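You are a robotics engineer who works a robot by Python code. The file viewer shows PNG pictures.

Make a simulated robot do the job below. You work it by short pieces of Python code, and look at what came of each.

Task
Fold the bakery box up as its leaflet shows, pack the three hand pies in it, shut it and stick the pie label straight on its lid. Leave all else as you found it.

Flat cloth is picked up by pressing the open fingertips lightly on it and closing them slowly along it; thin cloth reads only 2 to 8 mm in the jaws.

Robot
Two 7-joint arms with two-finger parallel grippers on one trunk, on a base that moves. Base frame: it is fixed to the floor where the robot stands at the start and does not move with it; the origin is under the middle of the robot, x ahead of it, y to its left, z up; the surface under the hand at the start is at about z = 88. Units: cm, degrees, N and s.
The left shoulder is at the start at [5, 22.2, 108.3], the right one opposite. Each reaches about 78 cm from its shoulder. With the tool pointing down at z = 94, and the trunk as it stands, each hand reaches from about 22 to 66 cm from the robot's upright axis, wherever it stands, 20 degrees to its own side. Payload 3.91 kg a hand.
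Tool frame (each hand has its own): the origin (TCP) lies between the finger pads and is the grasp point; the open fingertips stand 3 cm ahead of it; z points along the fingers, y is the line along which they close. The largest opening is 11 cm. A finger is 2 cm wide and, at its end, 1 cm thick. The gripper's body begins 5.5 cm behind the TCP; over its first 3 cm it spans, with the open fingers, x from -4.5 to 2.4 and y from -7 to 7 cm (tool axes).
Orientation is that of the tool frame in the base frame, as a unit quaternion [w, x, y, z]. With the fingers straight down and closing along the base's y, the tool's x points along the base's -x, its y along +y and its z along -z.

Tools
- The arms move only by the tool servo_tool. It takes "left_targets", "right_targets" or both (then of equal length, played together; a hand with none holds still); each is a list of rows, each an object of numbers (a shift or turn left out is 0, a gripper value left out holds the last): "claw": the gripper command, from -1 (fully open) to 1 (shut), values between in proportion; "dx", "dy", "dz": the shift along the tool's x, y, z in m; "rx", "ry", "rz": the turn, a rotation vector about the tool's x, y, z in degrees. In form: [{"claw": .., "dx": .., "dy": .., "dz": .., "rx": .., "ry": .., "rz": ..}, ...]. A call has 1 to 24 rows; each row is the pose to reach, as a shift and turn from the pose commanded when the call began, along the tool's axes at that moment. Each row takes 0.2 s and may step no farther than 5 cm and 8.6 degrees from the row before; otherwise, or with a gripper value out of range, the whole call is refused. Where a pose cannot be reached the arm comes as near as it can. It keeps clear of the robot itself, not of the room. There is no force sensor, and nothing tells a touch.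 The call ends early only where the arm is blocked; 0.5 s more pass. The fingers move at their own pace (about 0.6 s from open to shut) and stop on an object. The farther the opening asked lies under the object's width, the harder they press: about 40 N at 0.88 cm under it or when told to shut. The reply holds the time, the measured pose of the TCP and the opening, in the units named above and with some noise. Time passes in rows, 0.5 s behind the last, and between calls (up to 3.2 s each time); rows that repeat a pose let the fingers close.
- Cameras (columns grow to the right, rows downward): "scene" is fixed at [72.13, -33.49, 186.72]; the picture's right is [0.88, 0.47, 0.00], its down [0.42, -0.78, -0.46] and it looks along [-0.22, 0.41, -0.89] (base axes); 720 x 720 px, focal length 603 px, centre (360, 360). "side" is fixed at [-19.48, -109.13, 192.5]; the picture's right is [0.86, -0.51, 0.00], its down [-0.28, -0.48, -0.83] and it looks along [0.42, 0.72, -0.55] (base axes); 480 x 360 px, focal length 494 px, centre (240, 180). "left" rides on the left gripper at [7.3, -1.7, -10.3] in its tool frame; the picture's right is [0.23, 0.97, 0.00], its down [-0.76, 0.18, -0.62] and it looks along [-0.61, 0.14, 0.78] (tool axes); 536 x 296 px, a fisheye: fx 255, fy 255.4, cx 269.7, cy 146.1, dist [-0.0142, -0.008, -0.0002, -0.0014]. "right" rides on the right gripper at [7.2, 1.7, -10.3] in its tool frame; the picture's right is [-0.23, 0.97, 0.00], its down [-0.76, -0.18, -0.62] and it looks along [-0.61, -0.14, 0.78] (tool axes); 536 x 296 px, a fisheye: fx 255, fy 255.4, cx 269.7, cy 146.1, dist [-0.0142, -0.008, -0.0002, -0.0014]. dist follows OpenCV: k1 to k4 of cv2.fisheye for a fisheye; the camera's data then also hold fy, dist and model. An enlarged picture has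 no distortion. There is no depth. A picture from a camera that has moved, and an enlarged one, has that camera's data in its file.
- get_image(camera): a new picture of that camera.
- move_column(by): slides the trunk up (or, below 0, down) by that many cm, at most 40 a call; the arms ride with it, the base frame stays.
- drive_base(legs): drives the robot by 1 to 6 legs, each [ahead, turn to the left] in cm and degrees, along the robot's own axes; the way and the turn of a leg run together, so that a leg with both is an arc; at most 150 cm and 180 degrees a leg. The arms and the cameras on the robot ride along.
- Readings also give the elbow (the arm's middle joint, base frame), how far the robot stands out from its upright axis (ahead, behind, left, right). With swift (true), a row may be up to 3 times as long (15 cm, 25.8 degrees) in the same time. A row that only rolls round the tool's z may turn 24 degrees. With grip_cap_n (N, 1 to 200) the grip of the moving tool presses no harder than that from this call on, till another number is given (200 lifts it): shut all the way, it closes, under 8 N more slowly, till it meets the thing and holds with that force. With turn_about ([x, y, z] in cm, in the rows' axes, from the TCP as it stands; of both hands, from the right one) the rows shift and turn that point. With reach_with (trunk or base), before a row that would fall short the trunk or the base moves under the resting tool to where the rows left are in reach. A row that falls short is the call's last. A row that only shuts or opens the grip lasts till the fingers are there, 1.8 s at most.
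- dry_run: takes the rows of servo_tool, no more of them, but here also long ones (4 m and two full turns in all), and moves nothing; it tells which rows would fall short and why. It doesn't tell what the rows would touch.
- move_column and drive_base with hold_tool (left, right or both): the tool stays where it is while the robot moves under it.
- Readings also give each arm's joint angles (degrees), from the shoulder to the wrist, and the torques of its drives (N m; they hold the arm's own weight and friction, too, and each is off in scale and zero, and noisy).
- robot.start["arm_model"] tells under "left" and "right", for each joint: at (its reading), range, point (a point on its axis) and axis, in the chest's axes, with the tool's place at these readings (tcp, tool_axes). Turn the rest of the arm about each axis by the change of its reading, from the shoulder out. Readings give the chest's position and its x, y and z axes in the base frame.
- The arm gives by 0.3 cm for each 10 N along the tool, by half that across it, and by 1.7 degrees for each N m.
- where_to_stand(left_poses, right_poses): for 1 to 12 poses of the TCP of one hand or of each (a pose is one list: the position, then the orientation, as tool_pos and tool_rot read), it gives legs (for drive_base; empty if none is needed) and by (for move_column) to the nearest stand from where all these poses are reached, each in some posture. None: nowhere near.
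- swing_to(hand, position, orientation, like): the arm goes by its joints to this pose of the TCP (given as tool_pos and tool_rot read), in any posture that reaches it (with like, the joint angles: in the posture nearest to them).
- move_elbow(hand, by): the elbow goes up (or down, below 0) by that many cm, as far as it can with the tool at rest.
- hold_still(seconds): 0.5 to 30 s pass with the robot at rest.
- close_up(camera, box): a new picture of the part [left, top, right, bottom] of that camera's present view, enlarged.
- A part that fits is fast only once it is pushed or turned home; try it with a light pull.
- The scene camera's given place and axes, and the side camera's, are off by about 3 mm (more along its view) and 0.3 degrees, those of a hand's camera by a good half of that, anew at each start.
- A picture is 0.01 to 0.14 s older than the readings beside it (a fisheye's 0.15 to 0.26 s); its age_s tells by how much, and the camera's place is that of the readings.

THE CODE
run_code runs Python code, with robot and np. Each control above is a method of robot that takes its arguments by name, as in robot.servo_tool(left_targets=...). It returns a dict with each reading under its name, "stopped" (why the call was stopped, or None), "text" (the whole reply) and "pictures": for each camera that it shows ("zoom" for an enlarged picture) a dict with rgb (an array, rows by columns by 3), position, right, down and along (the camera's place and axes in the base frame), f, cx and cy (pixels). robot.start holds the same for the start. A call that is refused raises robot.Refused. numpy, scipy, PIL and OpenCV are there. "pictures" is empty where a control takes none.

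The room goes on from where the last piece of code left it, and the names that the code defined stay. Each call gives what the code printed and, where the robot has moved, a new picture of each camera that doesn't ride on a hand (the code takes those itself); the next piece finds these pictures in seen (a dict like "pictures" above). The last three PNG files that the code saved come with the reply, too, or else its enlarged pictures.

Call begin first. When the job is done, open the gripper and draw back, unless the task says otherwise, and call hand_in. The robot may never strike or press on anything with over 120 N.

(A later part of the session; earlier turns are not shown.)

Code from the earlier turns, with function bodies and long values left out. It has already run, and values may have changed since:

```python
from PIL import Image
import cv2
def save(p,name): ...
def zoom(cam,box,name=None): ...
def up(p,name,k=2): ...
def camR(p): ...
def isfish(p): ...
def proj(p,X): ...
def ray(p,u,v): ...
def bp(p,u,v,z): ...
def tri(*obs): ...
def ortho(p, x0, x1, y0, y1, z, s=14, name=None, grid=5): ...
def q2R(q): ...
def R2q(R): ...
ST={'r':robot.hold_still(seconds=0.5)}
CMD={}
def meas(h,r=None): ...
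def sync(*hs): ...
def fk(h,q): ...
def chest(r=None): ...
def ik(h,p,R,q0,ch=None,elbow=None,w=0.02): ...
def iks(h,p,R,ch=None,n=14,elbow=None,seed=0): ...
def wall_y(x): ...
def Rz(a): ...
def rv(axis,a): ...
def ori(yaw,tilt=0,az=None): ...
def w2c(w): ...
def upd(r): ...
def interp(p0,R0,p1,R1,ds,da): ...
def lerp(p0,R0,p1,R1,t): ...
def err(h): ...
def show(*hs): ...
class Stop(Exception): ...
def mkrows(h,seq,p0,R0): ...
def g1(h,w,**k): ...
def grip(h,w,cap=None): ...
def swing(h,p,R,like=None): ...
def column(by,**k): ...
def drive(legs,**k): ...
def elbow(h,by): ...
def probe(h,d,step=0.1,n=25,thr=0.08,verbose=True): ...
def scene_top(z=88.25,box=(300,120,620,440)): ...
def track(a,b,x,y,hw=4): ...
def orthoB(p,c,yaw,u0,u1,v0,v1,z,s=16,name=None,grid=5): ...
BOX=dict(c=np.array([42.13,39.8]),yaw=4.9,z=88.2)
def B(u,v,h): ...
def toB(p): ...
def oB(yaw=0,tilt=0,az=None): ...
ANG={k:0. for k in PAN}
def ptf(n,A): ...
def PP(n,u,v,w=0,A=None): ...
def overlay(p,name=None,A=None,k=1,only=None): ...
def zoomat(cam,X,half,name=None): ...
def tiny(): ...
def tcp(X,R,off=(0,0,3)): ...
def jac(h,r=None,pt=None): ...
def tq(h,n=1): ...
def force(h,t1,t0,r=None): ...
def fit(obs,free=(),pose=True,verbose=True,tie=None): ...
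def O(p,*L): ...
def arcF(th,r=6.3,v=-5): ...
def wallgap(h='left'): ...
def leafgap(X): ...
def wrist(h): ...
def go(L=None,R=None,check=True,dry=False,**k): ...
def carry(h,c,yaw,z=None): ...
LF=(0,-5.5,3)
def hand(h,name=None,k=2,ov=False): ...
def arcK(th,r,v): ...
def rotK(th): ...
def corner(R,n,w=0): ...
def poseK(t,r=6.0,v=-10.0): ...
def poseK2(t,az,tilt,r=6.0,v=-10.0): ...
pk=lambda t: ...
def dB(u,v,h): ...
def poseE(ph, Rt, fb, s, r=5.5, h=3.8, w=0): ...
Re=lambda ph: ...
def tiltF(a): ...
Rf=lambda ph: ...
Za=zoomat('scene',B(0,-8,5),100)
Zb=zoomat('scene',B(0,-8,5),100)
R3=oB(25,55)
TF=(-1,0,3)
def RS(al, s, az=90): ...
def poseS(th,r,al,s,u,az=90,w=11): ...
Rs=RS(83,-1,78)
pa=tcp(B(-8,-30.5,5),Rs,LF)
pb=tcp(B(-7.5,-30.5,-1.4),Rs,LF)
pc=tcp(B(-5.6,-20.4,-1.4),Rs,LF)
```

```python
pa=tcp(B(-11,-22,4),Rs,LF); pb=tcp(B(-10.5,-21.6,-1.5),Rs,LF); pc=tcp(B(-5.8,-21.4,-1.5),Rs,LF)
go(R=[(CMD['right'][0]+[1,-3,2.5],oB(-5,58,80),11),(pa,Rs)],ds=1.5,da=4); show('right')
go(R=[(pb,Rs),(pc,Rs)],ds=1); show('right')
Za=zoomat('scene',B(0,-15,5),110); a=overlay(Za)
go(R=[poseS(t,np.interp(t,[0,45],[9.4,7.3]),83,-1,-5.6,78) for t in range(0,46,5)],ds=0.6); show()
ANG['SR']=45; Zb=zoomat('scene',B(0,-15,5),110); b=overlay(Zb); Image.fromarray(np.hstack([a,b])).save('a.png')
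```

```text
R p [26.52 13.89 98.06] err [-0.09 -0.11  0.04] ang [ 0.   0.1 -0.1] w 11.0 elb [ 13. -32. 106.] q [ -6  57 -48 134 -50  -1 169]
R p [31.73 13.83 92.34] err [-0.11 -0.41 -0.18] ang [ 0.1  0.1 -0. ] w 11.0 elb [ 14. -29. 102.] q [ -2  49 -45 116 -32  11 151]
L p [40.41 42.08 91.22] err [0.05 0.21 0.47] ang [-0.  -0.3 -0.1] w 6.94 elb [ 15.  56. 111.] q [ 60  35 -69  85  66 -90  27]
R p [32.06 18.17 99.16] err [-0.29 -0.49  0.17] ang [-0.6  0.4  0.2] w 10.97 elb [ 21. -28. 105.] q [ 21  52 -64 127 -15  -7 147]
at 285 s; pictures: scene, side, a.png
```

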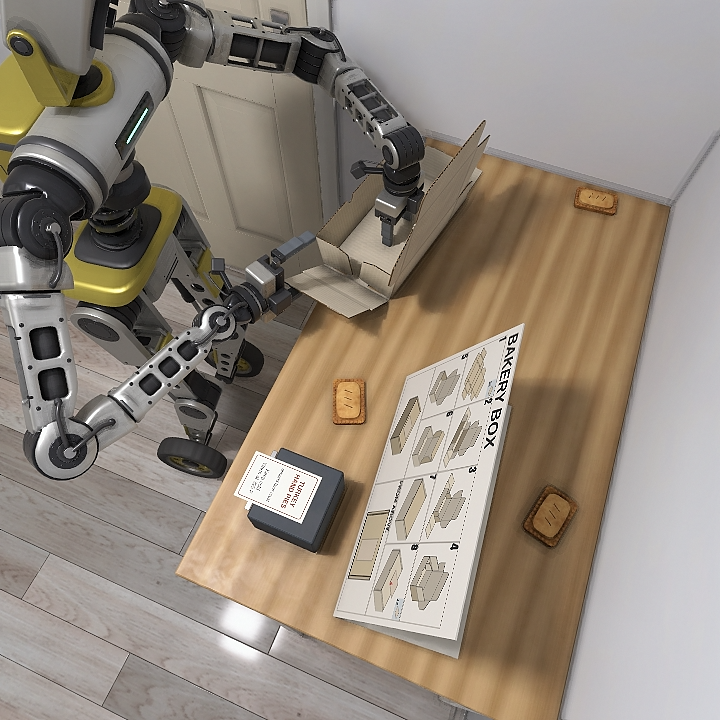

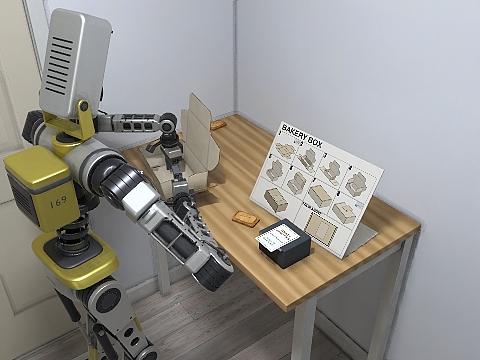

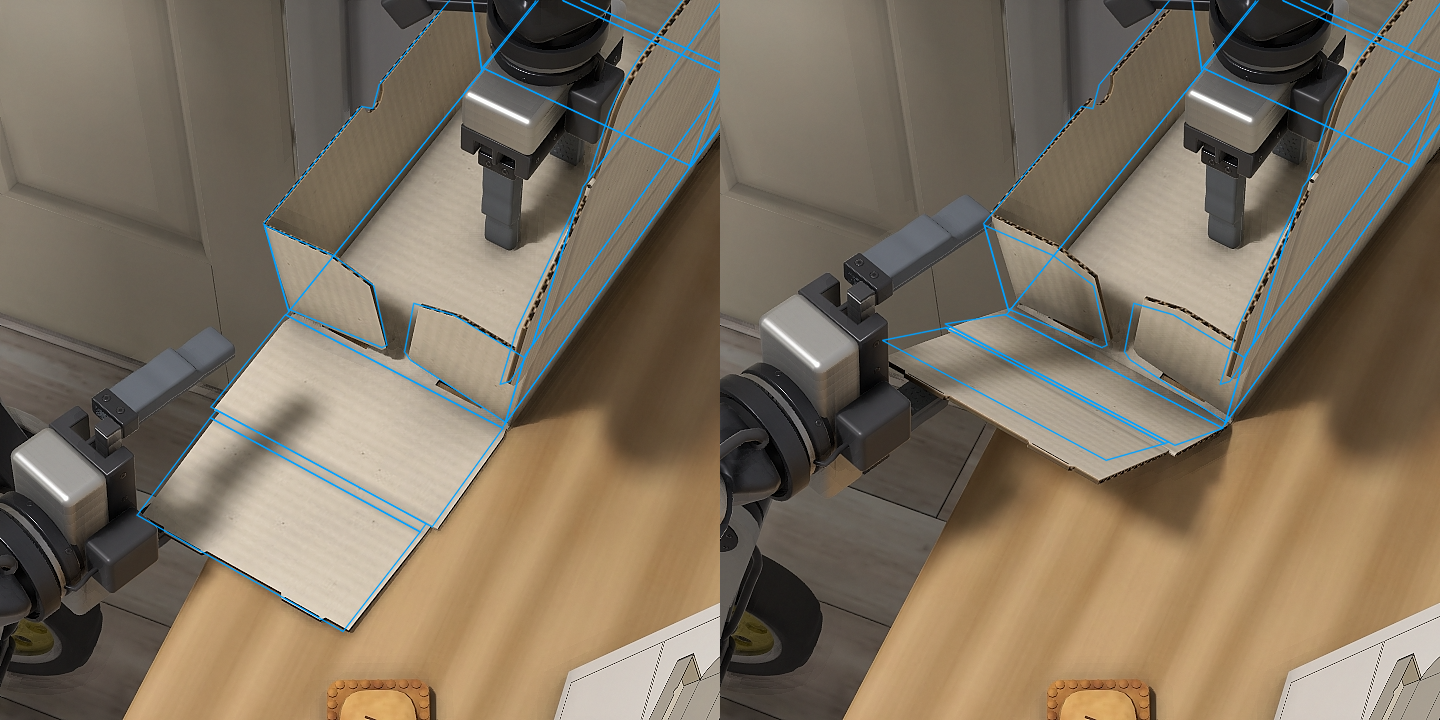

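```python
go(L=(CMD['left'][0]-[0,0,0.3],None),ds=0.3)
go(R=[poseS(t,7.2,np.interp(t,[45,85],[83,87]),-1,np.interp(t,[45,85],[-5.6,-1]),np.interp(t,[45,85],[78,88])) for t in range(50,86,5)],ds=0.6,da=2); show()
ANG['SR']=83; Zb=zoomat('scene',B(0,-10,6),100); overlay(Zb,'a.png'); hand('right','b.png',ov=True);
```

```text
L p [40.42 42.06 91.21] err [0.06 0.19 0.76] ang [ 0.1 -0.3  0.2] w 6.95 elb [ 15.  55. 111.] q [ 60  35 -69  85  65 -90  28]
R p [ 37.55  22.2  100.92] err [-0.05 -0.15  0.01] ang [-0.1 -0.1  0.2] w 10.98 elb [ 27. -24. 107.] q [ 42  46 -74 110  -9   9 151]
at 289 s; pictures: scene, side, a.png, b.png
```

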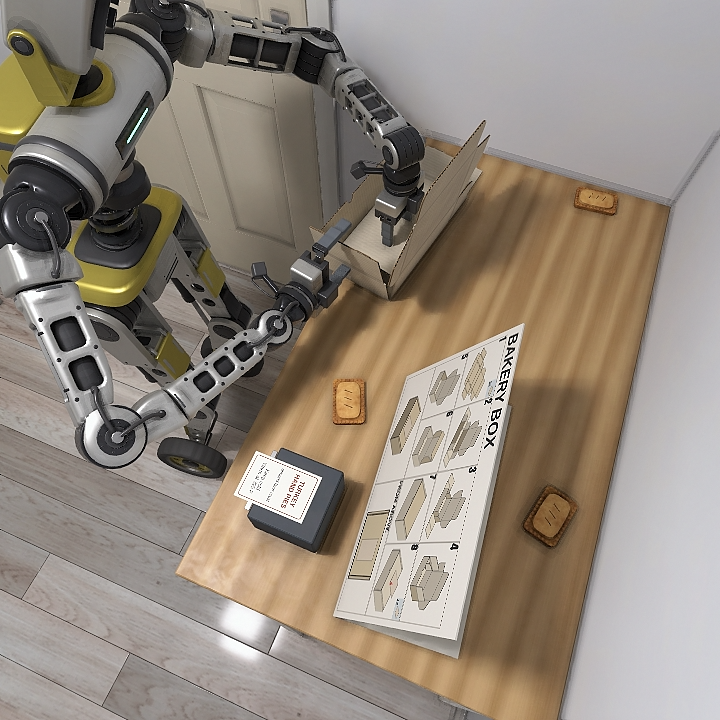

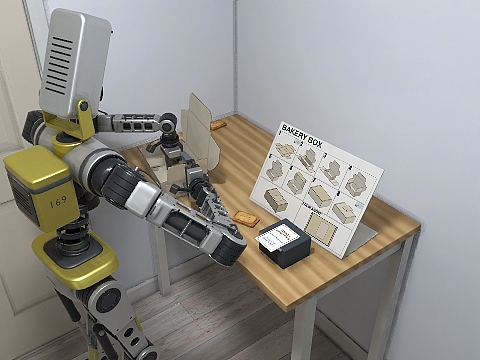

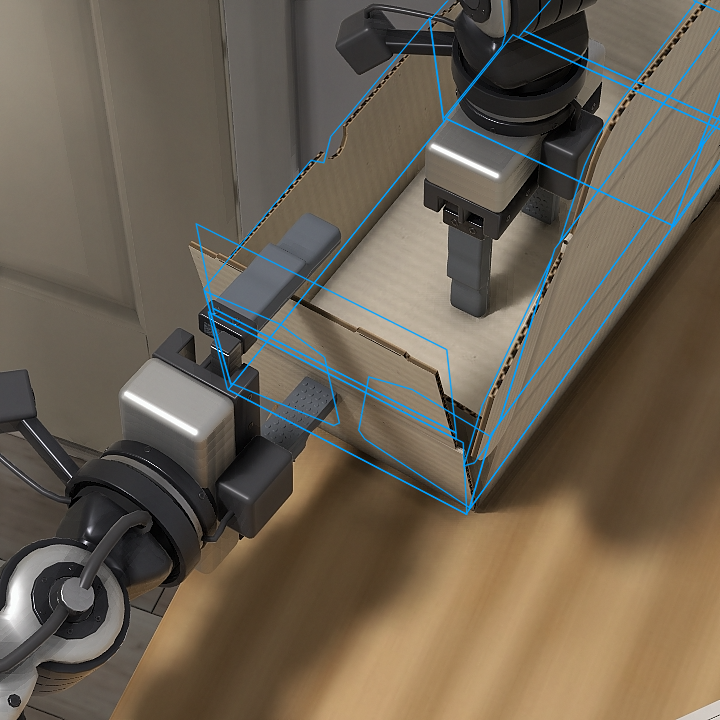

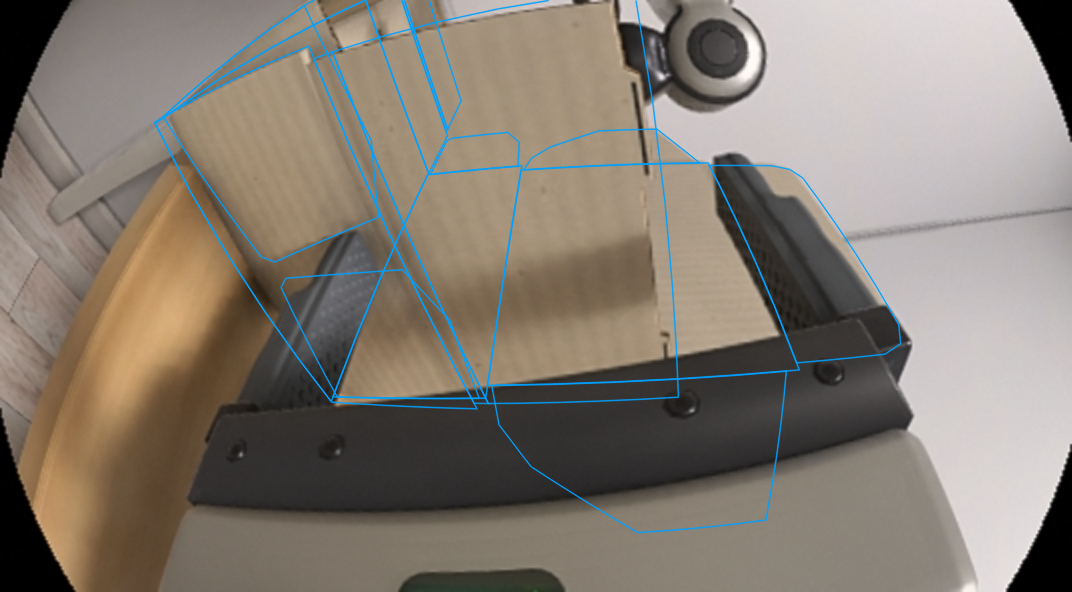

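```python
Rp=hand('right')
fit(O(Zb,('SR',7.75,-11.7,474,512),('IR',-7.1,-28.05,190,243),('IR',7.1,-28.05,437,374),('F',-15.45,-1,325,152),('lid',30.5,-10.65,567,240),('SR',7.75,-19.65,463,446))+O(Rp,('SR',-7.75,-11.7,83,58.5),('SR',-7.75,-19.65,153.5,23.5),('IR',-7.1,-28.05,307.5,1)),['SR','IR','F','K'])
p,R=meas('right'); print(toB(p+R@LF),toB(p+R@[0,5.5,3]),toB(PP('IR',0,-28.4)))
def rollpose(ps,s,u=0.,rho=6.,h1=None,sv0=0.):
    h1=np.interp(ps,[0,30,60,90,120,150,170,180],[6.5,6,5.5,5,4,2.6,2,2]) if h1 is None else h1
    a=np.radians(ps); P2=np.array([0.13+0.65*np.sin(a/2),7.75+0.65*np.cos(a/2)])
    C=P2+rho*np.array([np.sin(a),np.cos(a)])-0.13*np.array([np.cos(a),-np.sin(a)])
    d=C-[sv0,h1]; w=np.linalg.norm(d); al=max(0,np.degrees(np.arctan2(d[1],d[0])))
    if ps>140: al=al*np.interp(ps,[140,160],[1,0]); w=d[0]/np.cos(np.radians(al))
    Rt=RS(al,s); return tcp(B(u,s*(11.83-sv0),h1),Rt,(0,s*w/2,3)),Rt,w
for ps in range(-15,181,15):
    p,R,w=rollpose(ps,-1); print(ps,toB(p),round(w,1),round(np.degrees(np.arccos(-R[2,2]))))
go(R=[rollpose(p,-1) for p in range(-15,171,5)],dry=True); tiny()
```

```text
c [40.18 38.12] yaw -5.0 {'SR': np.float64(77.8), 'IR': np.float64(-2.7), 'F': np.float64(80.7), 'K': np.float64(82.9)} res [5. 3. 2. 0. 3. 2. 2. 2. 5.]
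[ -1.18 -13.39   7.07] [ -1.2  -12.79  18.05] [ -0.   -15.61  16.23]
-15 [  0.   -15.58   9.7 ] 7.8 102
0 [  0.   -14.83  10.45] 7.9 90
15 [ -0.   -13.95  10.84] 8.1 78
30 [ -0.   -13.01  10.97] 8.3 67
45 [ -0.   -12.08  10.86] 8.3 57
60 [  0.   -11.22  10.52] 8.1 47
75 [  0.   -10.48  10.  ] 7.8 37
90 [-0.   -9.89  9.35] 7.4 27
105 [ 0.   -9.56  8.45] 6.8 19
120 [ 0.   -9.44  7.54] 6.1 11
135 [-0.   -9.62  6.56] 5.1 6
150 [ 0.   -9.97  5.65] 3.9 1
165 [  0.   -10.6    5.15] 2.5 0
180 [  0.   -11.37   5.  ] 0.9 0
dry: right hand would fall short: row 14, 15, 16, 17, 18, 19, 20, 21 (row 14: joint 3, 7 at its end (1 is at the shoulder); short by 0.5 cm and 6.0 degrees; another posture of the arm reaches the last pose; with reach_with the robot looks for a place from which the rows are in reach)
at 289 s; pictures: scene, side, t.png
```

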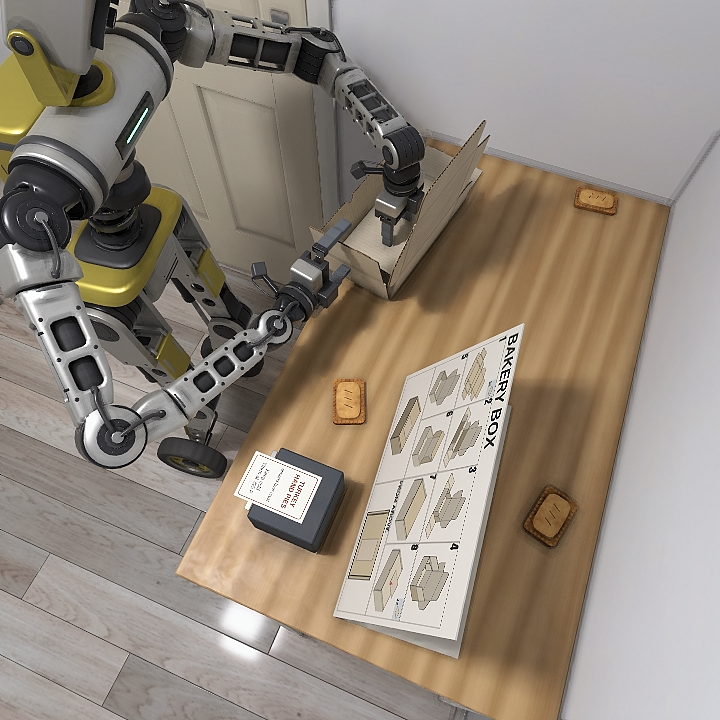

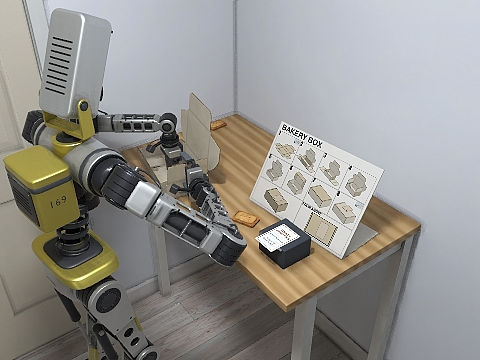

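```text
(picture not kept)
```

```python
go(R=[poseS(t,7.2,85,-1,-2,85) for t in (70,60,50,40,33)],ds=1,da=3)
go(R=(CMD['right'][0]+dB(0,-9,1.5),None),ds=2); go(R=(CMD['right'][0]+dB(0,-1,6),None)); show('right')
pS=CMD['right'][0].copy()
q,e,el=ik('right',pS+[3,0,0],RS(75,-1,95),[45,50,-60,105,110,-30,40]); print(q,e,el)
swing('right',pS+[3,0,0],RS(75,-1,95),like=q); show('right')
ANG['SR']=48; Zb=zoomat('scene',B(0,-10,6),100); overlay(Zb,'a.png');
```

```text
R p [ 35.27   7.94 105.01] err [-0.06 -0.18 -0.14] ang [ 0.1  0.2 -0.3] w 10.99 elb [ 19. -35. 115.] q [ 18  76 -50 128   2  18 145]
[ 24.76  68.75 -41.85 118.83 134.79 -35.75  15.26] 0.0013634291000333267 [ 20.62 -32.88 112.66]
swing miss [-0.02  0.05  0.04]
R p [ 38.31   8.17 105.19] err [0. 0. 0.] ang [0. 0. 0.] w 10.99 elb [ 21. -33. 113.] q [ 25  69 -42 119 134 -36  16]
at 297 s; pictures: scene, side, a.png
```

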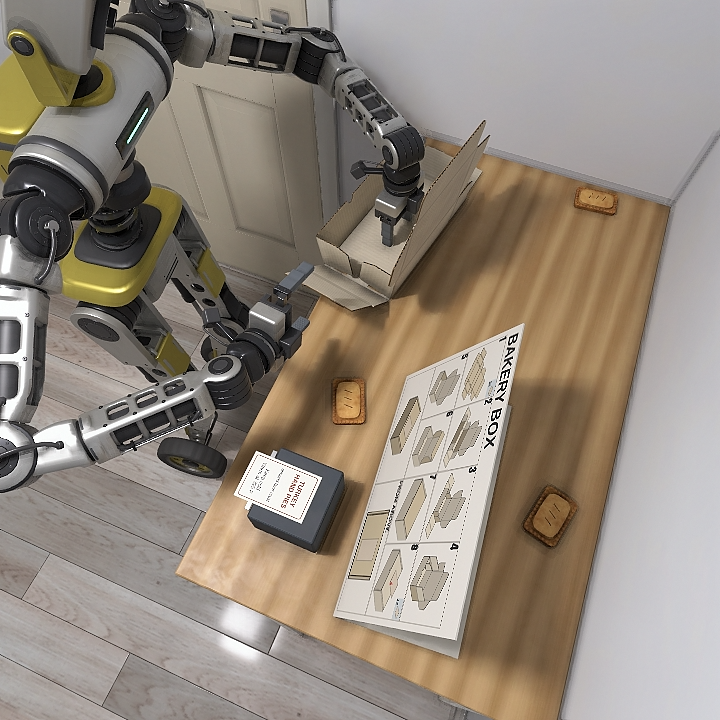

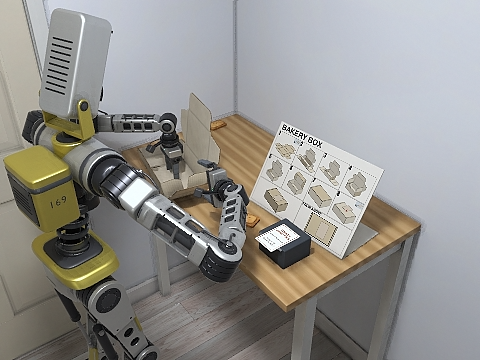

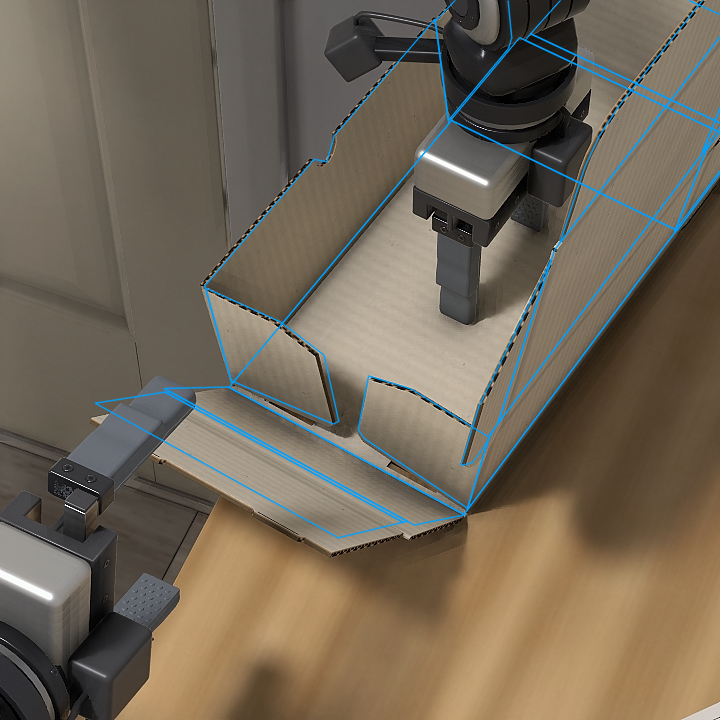

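```python
def rollpose(ps,s,u=0.,rho=6.,h1=None,sv0=0.,az=90):
    h1=np.interp(ps,[0,30,60,90,120,150,170,180],[7,6.4,5.7,5,4,2.6,2,2]) if h1 is None else h1
    rho=np.interp(ps,[0,60],[6.6,rho])
    a=np.radians(ps); P2=np.array([0.13+0.65*np.sin(a/2),7.75+0.65*np.cos(a/2)])
    C=P2+rho*np.array([np.sin(a),np.cos(a)])-0.13*np.array([np.cos(a),-np.sin(a)])
    d=C-[sv0,h1]; w=np.linalg.norm(d); al=max(0,np.degrees(np.arctan2(d[1],d[0])))
    if ps>140: al=al*np.interp(ps,[140,160],[1,0]); w=d[0]/np.cos(np.radians(al))
    Rt=RS(al,s,az); return tcp(B(u,s*(11.83-sv0),h1),Rt,(0,s*w/2,3)),Rt,w
azf=lambda ps: np.interp(ps,[0,50],[99,90])
Rs=RS(84,-1,97)
ent=[(tcp(B(0,-27,3.4),Rs,LF),Rs,11),(tcp(B(0,-18,3.4),Rs,LF),Rs,11)]+[poseS(t,7.2,np.interp(t,[38,86],[84,90]),-1,0,np.interp(t,[38,86],[97,99])) for t in range(38,87,6)]
pre=[poseS(87,7.2,98,-1,0,99),poseS(87,7.1,98,-1,0,99,w=8)]
rol=[rollpose(p,-1,az=azf(p),sv0=-0.2) for p in range(-5,171,5)]
t=go(R=ent+pre+rol,dry=True); t2=go(R=ent+pre,dry=True)
if 'every' in t and 'every' in t2:
    go(R=ent[:2],ds=1.5); show('right'); go(R=ent[2:],ds=0.6); show()
    ANG['SR']=86; Zb=zoomat('scene',B(0,-10,6),100); overlay(Zb,'a.png'); hand('right','b.png',ov=True)
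```

```text
dry: every row is in reach
dry: every row is in reach
R p [38.66 17.81 97.3 ] err [-0.04  0.03 -0.08] ang [0.2 0.2 0. ] w 10.99 elb [ 23. -24. 102.] q [ 24  43 -49 102 131 -35   1]
L p [40.42 42.04 91.21] err [0.06 0.17 0.76] ang [-0.  -0.3  0.2] w 6.97 elb [ 15.  55. 111.] q [ 60  35 -69  85  65 -90  28]
R p [ 39.27  22.8  100.56] err [-0.05 -0.04 -0.21] ang [-0.3  0.3 -0.1] w 10.99 elb [ 25. -20. 101.] q [ 29  35 -50  98 131 -35   3]
at 304 s; pictures: scene, side, a.png, b.png
```

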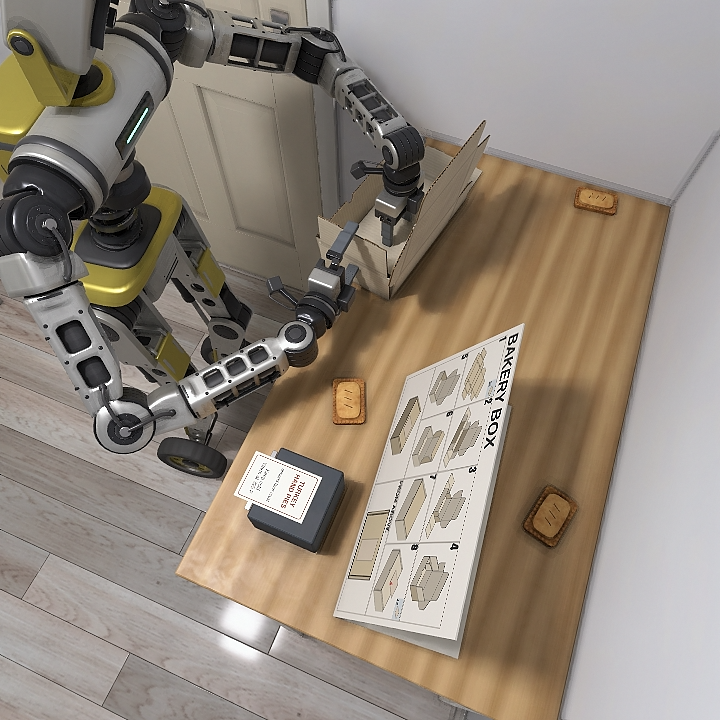

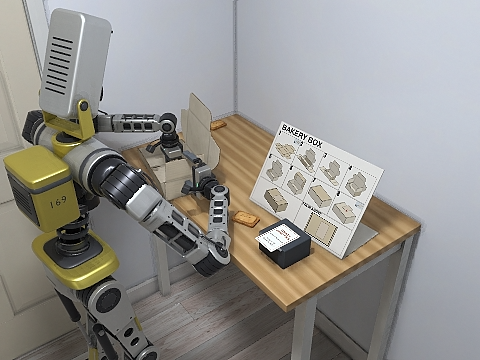

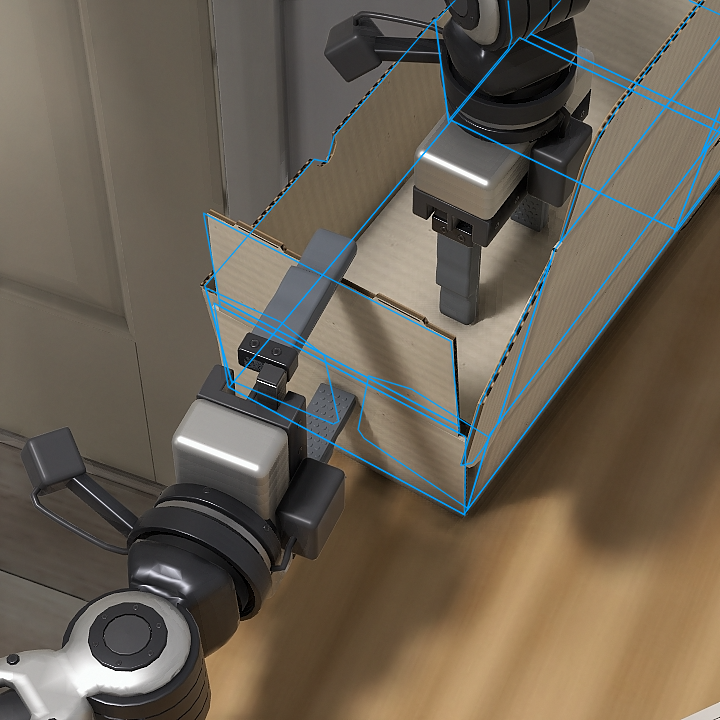

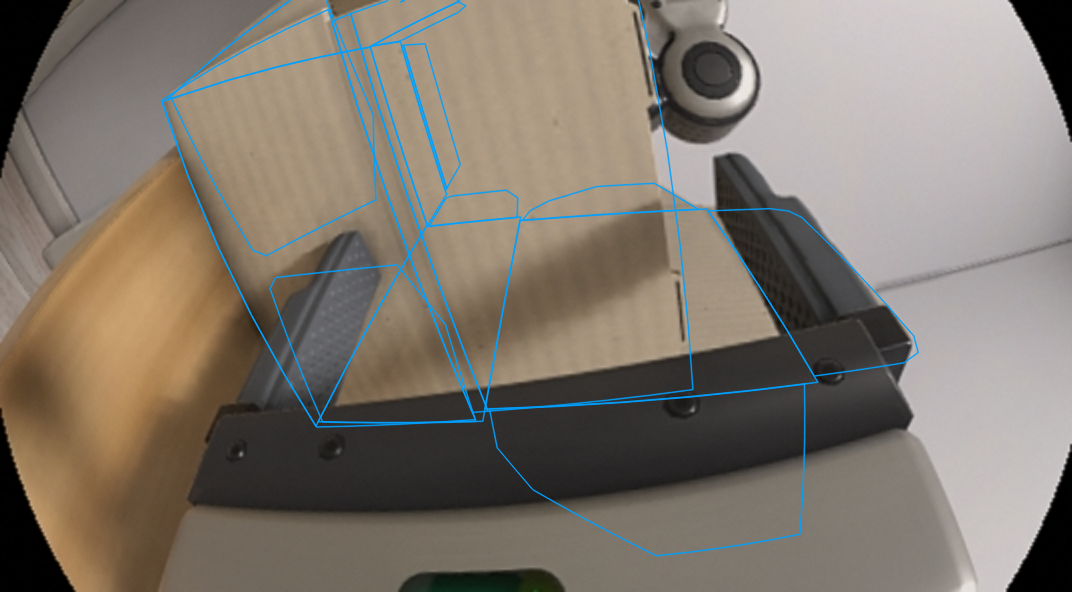

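```python
go(R=[poseS(88,7.3,99,-1,0,99)],ds=0.6,da=2)
go(R=[poseS(88,7.3,99,-1,0,99,w=8)],ds=0.3); upd(robot.hold_still(seconds=0.5)); show('right')
go(R=[rollpose(p,-1,az=azf(p),sv0=-0.2) for p in range(-5,46,5)],ds=0.5,da=2.5); show()
ANG.update(SR=89,PR=22,IR=22); a=overlay(zoomat('scene',B(0,-10,6),100))
go(R=[rollpose(p,-1,az=azf(p),sv0=-0.2) for p in range(50,96,5)],ds=0.5,da=2.5); show()
ANG.update(SR=89,PR=47,IR=47); b=overlay(zoomat('scene',B(0,-10,6),100)); Image.fromarray(np.hstack([a,b])).save('a.png'); hand('right','b.png',ov=False);
```

```text
R p [39.42 22.5  98.84] err [ 0.04  0.   -0.03] ang [-0.1 -0.1  0.1] w 8.16 elb [ 22. -18.  98.] q [ 21  28 -42  89 139 -45 -12]
L p [40.42 42.03 91.21] err [0.06 0.16 0.76] ang [-0.  -0.3  0.2] w 6.97 elb [ 15.  56. 111.] q [ 60  35 -69  85  65 -90  28]
R p [39.12 26.12 99.38] err [-0.01  0.01  0.01] ang [ 0.3  0.2 -0.1] w 8.22 elb [ 35. -18. 115.] q [ 73  36 -94 107  70 -26  94]
L p [40.42 42.03 91.21] err [0.06 0.16 0.76] ang [-0.  -0.5  0.2] w 6.98 elb [ 15.  56. 111.] q [ 60  35 -69  86  65 -90  28]
R p [39.33 28.2  97.47] err [ 0.   -0.12  0.21] ang [0.5 0.3 0. ] w 7.4 elb [ 38.  -8. 120.] q [ 84  17 -98  93  82 -56  97]
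at 317 s; pictures: scene, side, a.png, b.png
```

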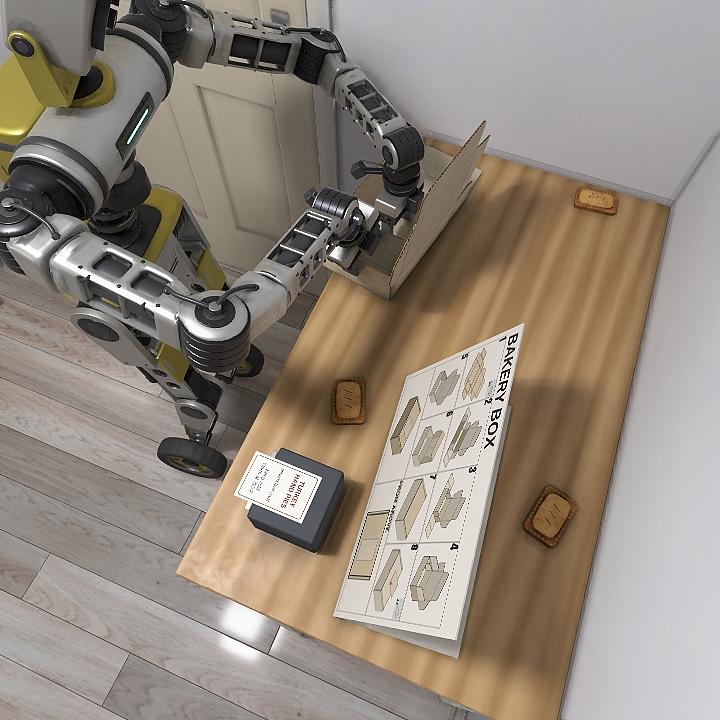

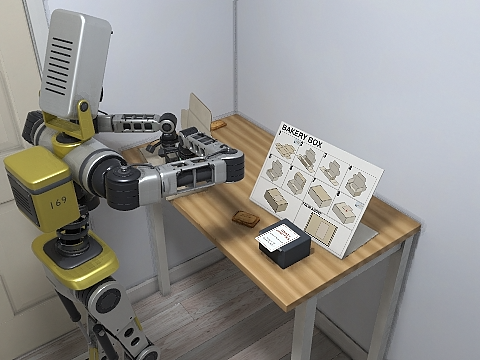

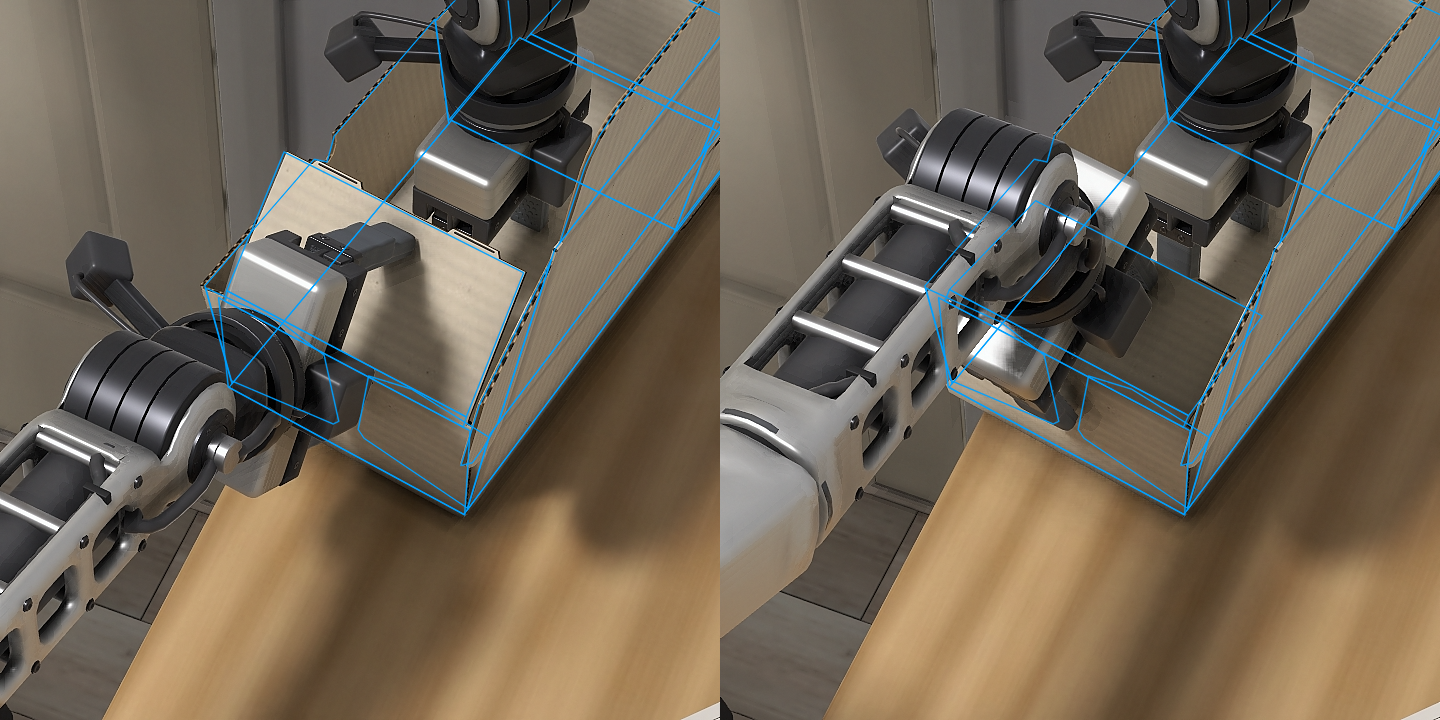

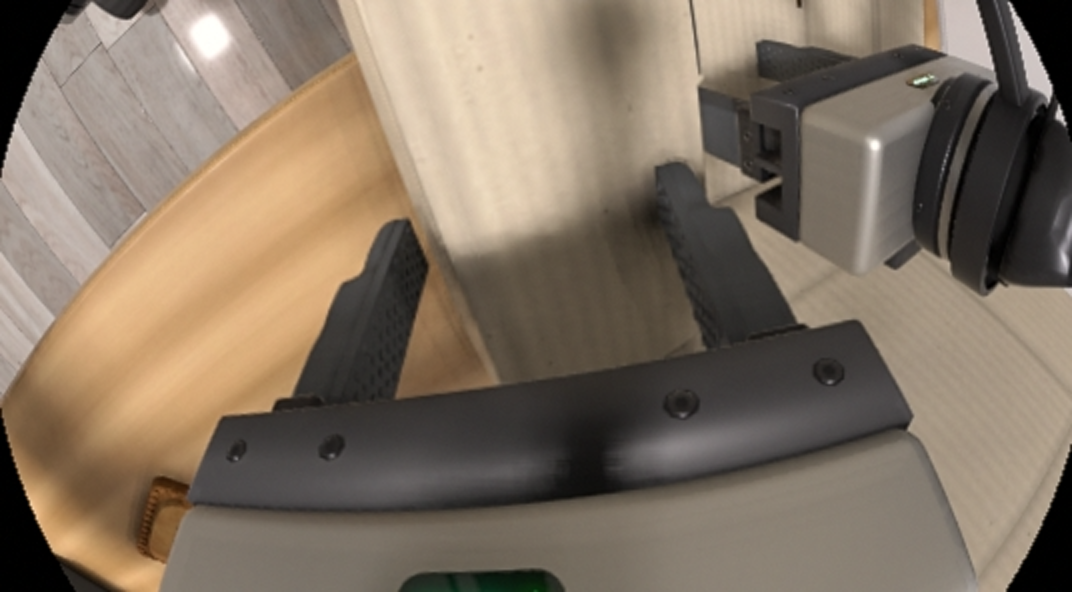

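```python
go(R=[rollpose(p,-1,sv0=-0.15) for p in range(100,136,5)],ds=0.4,da=2.5); show()
ANG.update(SR=89,PR=67,IR=68); a=overlay(zoomat('scene',B(0,-10,6),100)); h1=hand('right')
go(R=[rollpose(p,-1,sv0=-0.1) for p in range(140,166,5)],ds=0.3,da=2.5); show()
ANG.update(SR=89,PR=82,IR=83); b=overlay(zoomat('scene',B(0,-10,6),100)); Image.fromarray(np.hstack([a,b])).save('a.png'); h2=hand('right')
Image.fromarray(cv2.resize(np.vstack([h1['rgb'],h2['rgb']]).astype(np.uint8),None,fx=1.7,fy=1.7,interpolation=cv2.INTER_CUBIC)).save('b.png')
```

```text
L p [40.42 42.03 91.21] err [0.06 0.16 0.76] ang [-0.  -0.5  0.2] w 6.98 elb [ 15.  56. 111.] q [ 60  35 -69  86  65 -90  28]
R p [39.35 28.59 94.92] err [0.01 0.12 0.16] ang [ 0.7  0.2 -0.2] w 5.23 elb [ 37.  -1. 120.] q [  85    5 -101   79   88  -71   94]
L p [40.23 41.74 91.31] err [-0.13 -0.13  0.86] ang [-0.  -0.5 -0.1] w 6.97 elb [ 15.  55. 111.] q [ 60  35 -69  85  65 -90  28]
R p [39.28 27.86 93.99] err [0.03 0.36 0.64] ang [ 1.5 -0.1  0.1] w 3.72 elb [ 37.  -0. 120.] q [  85    3 -104   76   89  -74   93]
at 322 s; pictures: scene, side, a.png, b.png
```

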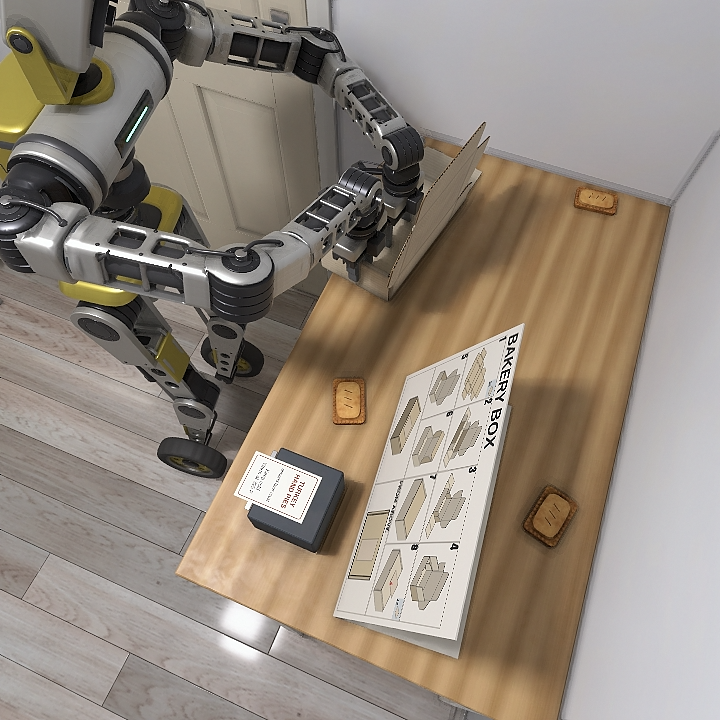

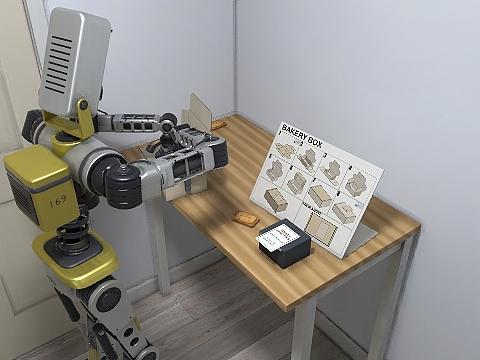

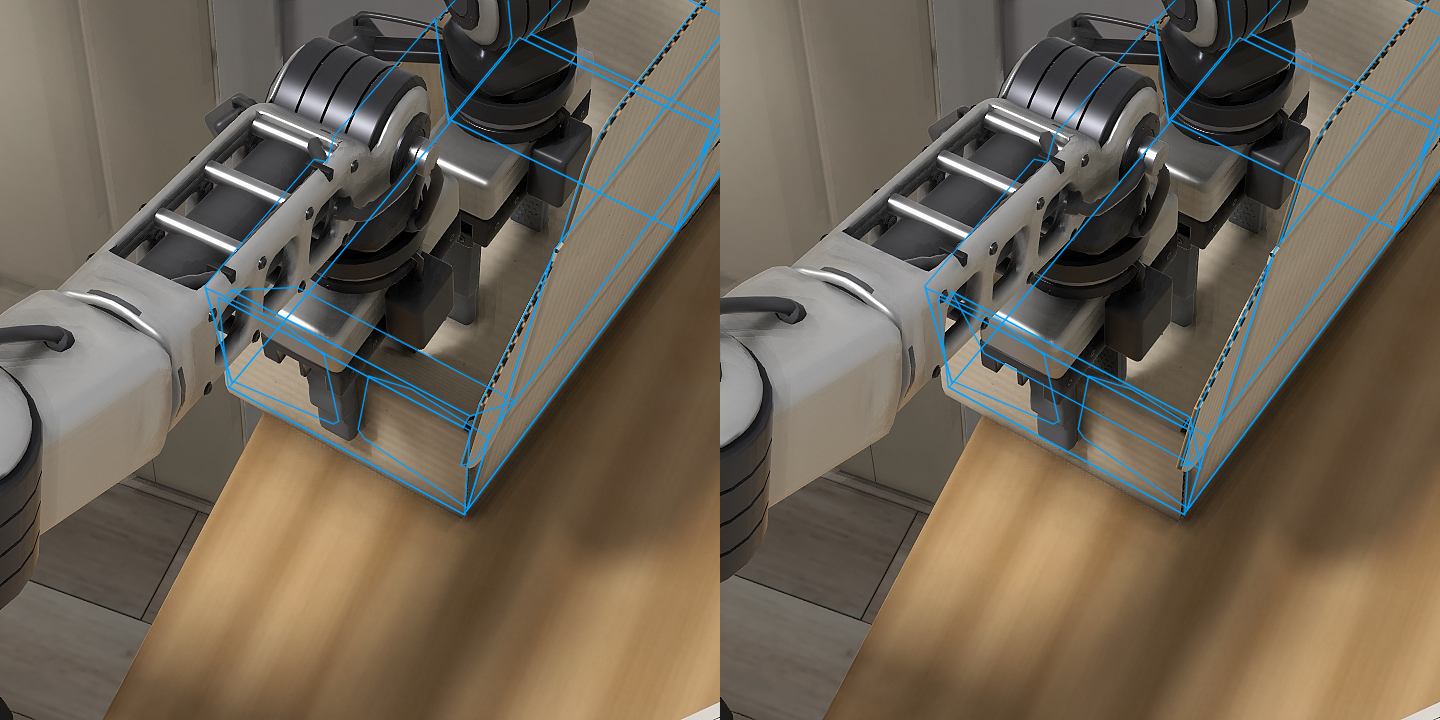

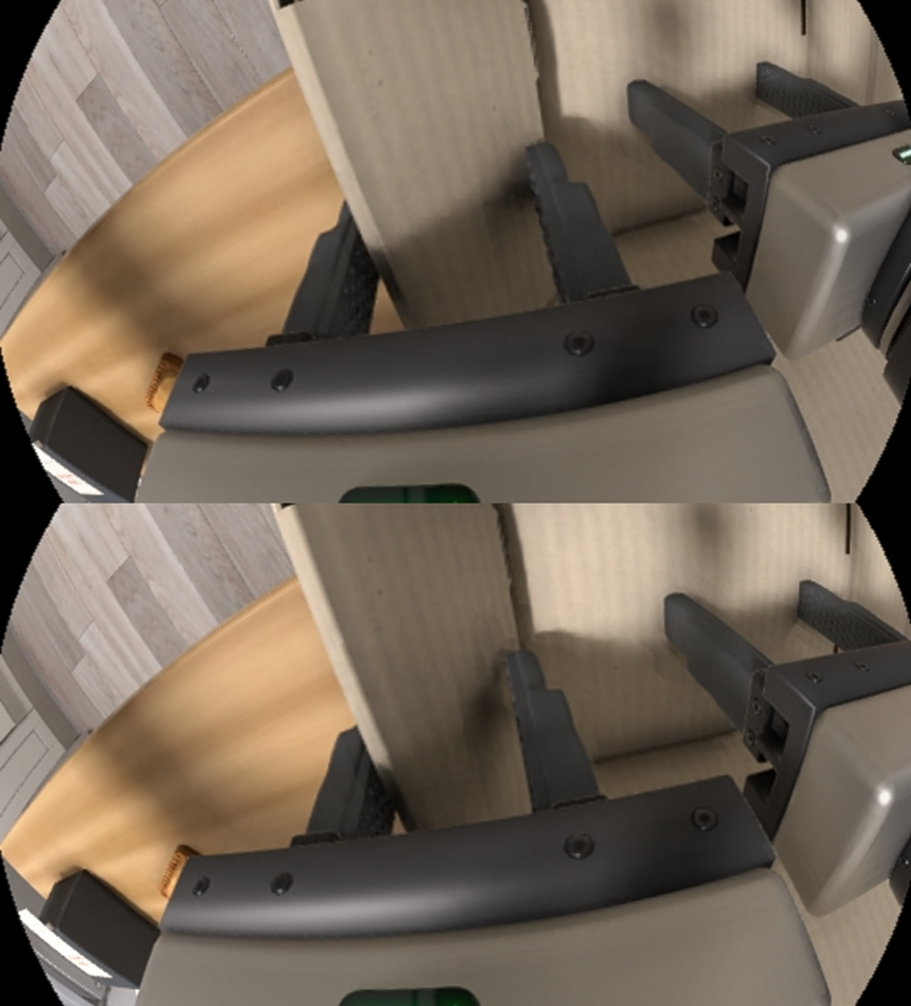

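```python
def hz(h,box,k=1.5):
    p=zoom(h,box); return p,cv2.resize(np.asarray(p['rgb']).astype(np.uint8),None,fx=k,fy=k,interpolation=cv2.INTER_CUBIC)
pl_=hand('left'); ANG.update(PR=75,IR=75); a=overlay(pl_,k=2,only=['SR','IR','PR','base'])
p1,b=hz('right',[130,0,350,150],1.3); 
Image.fromarray(a).save('a.png'); Image.fromarray(b).save('b.png')
up(zoomat('scene',B(5,-11,5),45),'c.png',1)
```

```text
at 322 s; pictures: a.png, b.png, c.png
```

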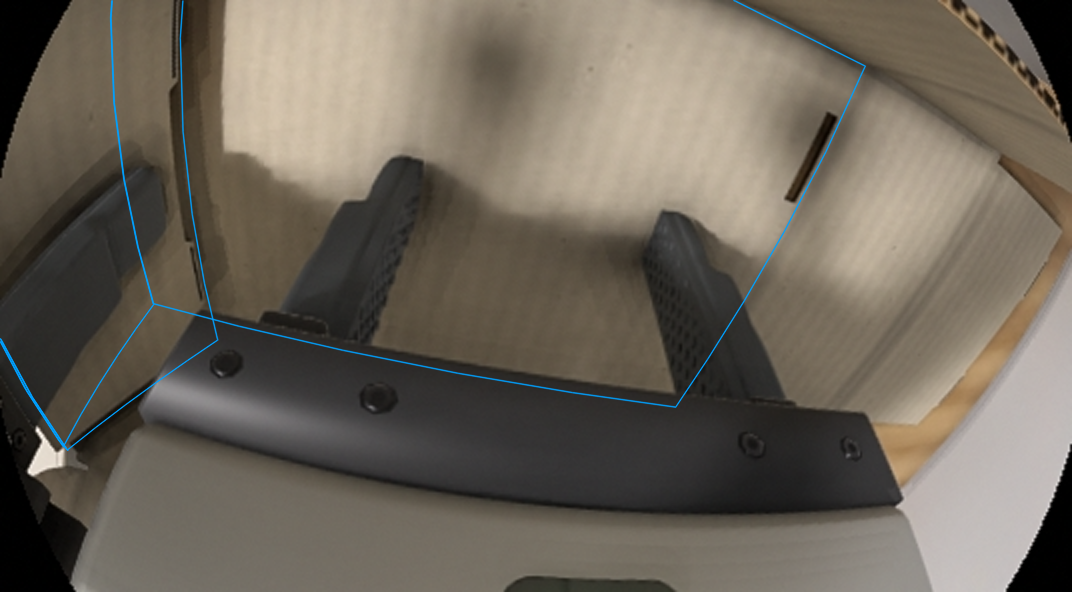

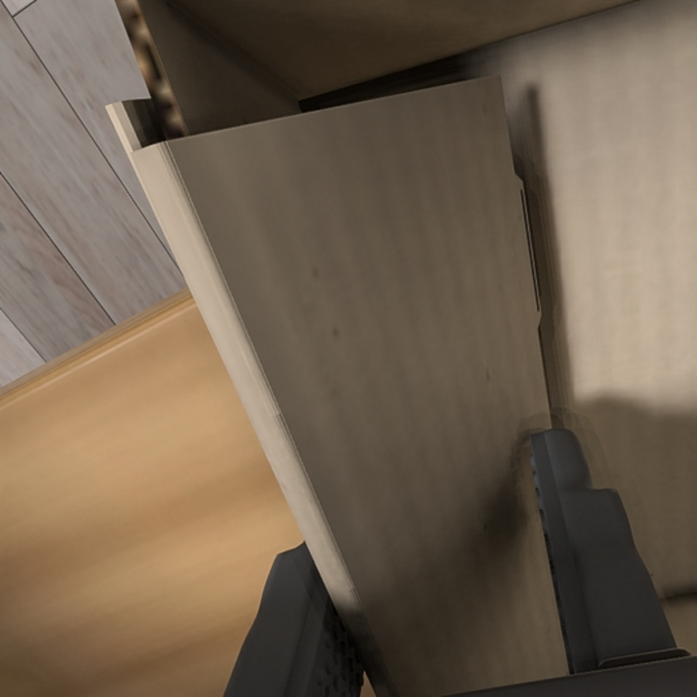

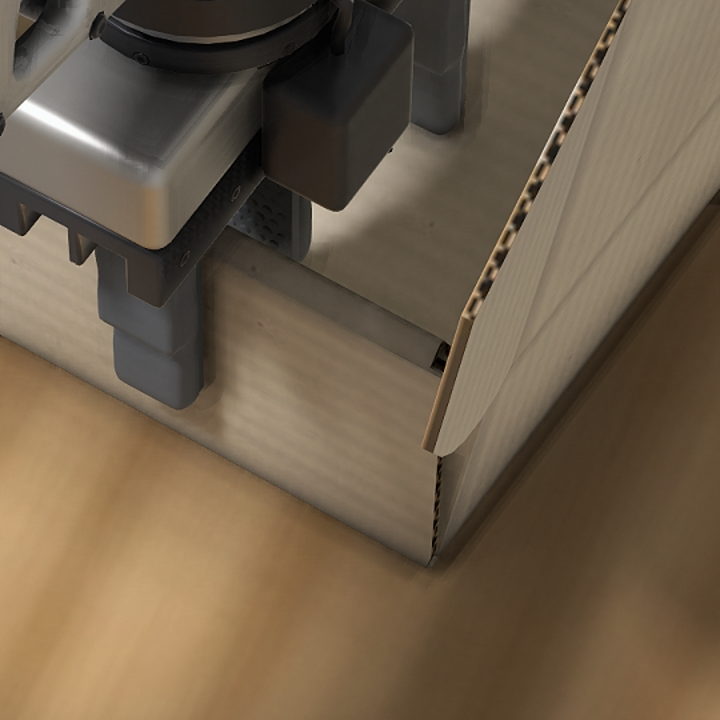

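```python
p0=meas('right')[0].copy()
go(R=(CMD['right'][0]+dB(0,0.75,0.7),None,4.6),ds=0.3); upd(robot.hold_still(seconds=0.5)); show(); print(toB(meas('right')[0]))
p1,a=hz('right',[130,0,350,150],1.0)
BOX['c']=BOX['c']+[-0.1,-0.25]
def squeeze(s,w,ht,sv0=0,u=0): 
    Rt=RS(0,s); return tcp(B(u,s*(11.83-sv0),ht),Rt,(0,s*w/2,3)),Rt,w
for w in (3.8,3.0,2.2):
    go(R=squeeze(-1,w,2.8),ds=0.15); upd(robot.hold_still(seconds=0.5)); show('right')
p1,b=hz('right',[130,0,350,150],1.0); Image.fromarray(np.hstack([a,b])).save('a.png')
```

```text
L p [40.23 41.74 91.31] err [-0.13 -0.13  0.86] ang [-0.  -0.5 -0.1] w 6.98 elb [ 15.  56. 111.] q [ 60  35 -69  85  65 -90  28]
R p [39.24 28.15 94.04] err [-0.08 -0.1  -0.01] ang [ 0.2  0.2 -0.2] w 4.59 elb [ 36.   0. 120.] q [  85    1 -104   74   89  -75   93]
[ -0.07 -10.01   5.84]
R p [39.23 28.03 94.01] err [0.01 0.06 0.01] ang [0.5 0.3 0.2] w 4.27 elb [ 36.   0. 120.] q [  85    2 -104   75   89  -75   93]
R p [39.15 27.62 94.15] err [-0.03  0.04  0.15] ang [0.2 0.3 0.1] w 3.03 elb [ 36.  -0. 120.] q [  85    2 -104   76   89  -75   93]
R p [39.   27.29 93.91] err [-0.15  0.11 -0.09] ang [ 0.4  0.3 -0.1] w 2.28 elb [ 37.  -0. 120.] q [  85    3 -104   77   89  -75   93]
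at 328 s; pictures: scene, side, a.png
```

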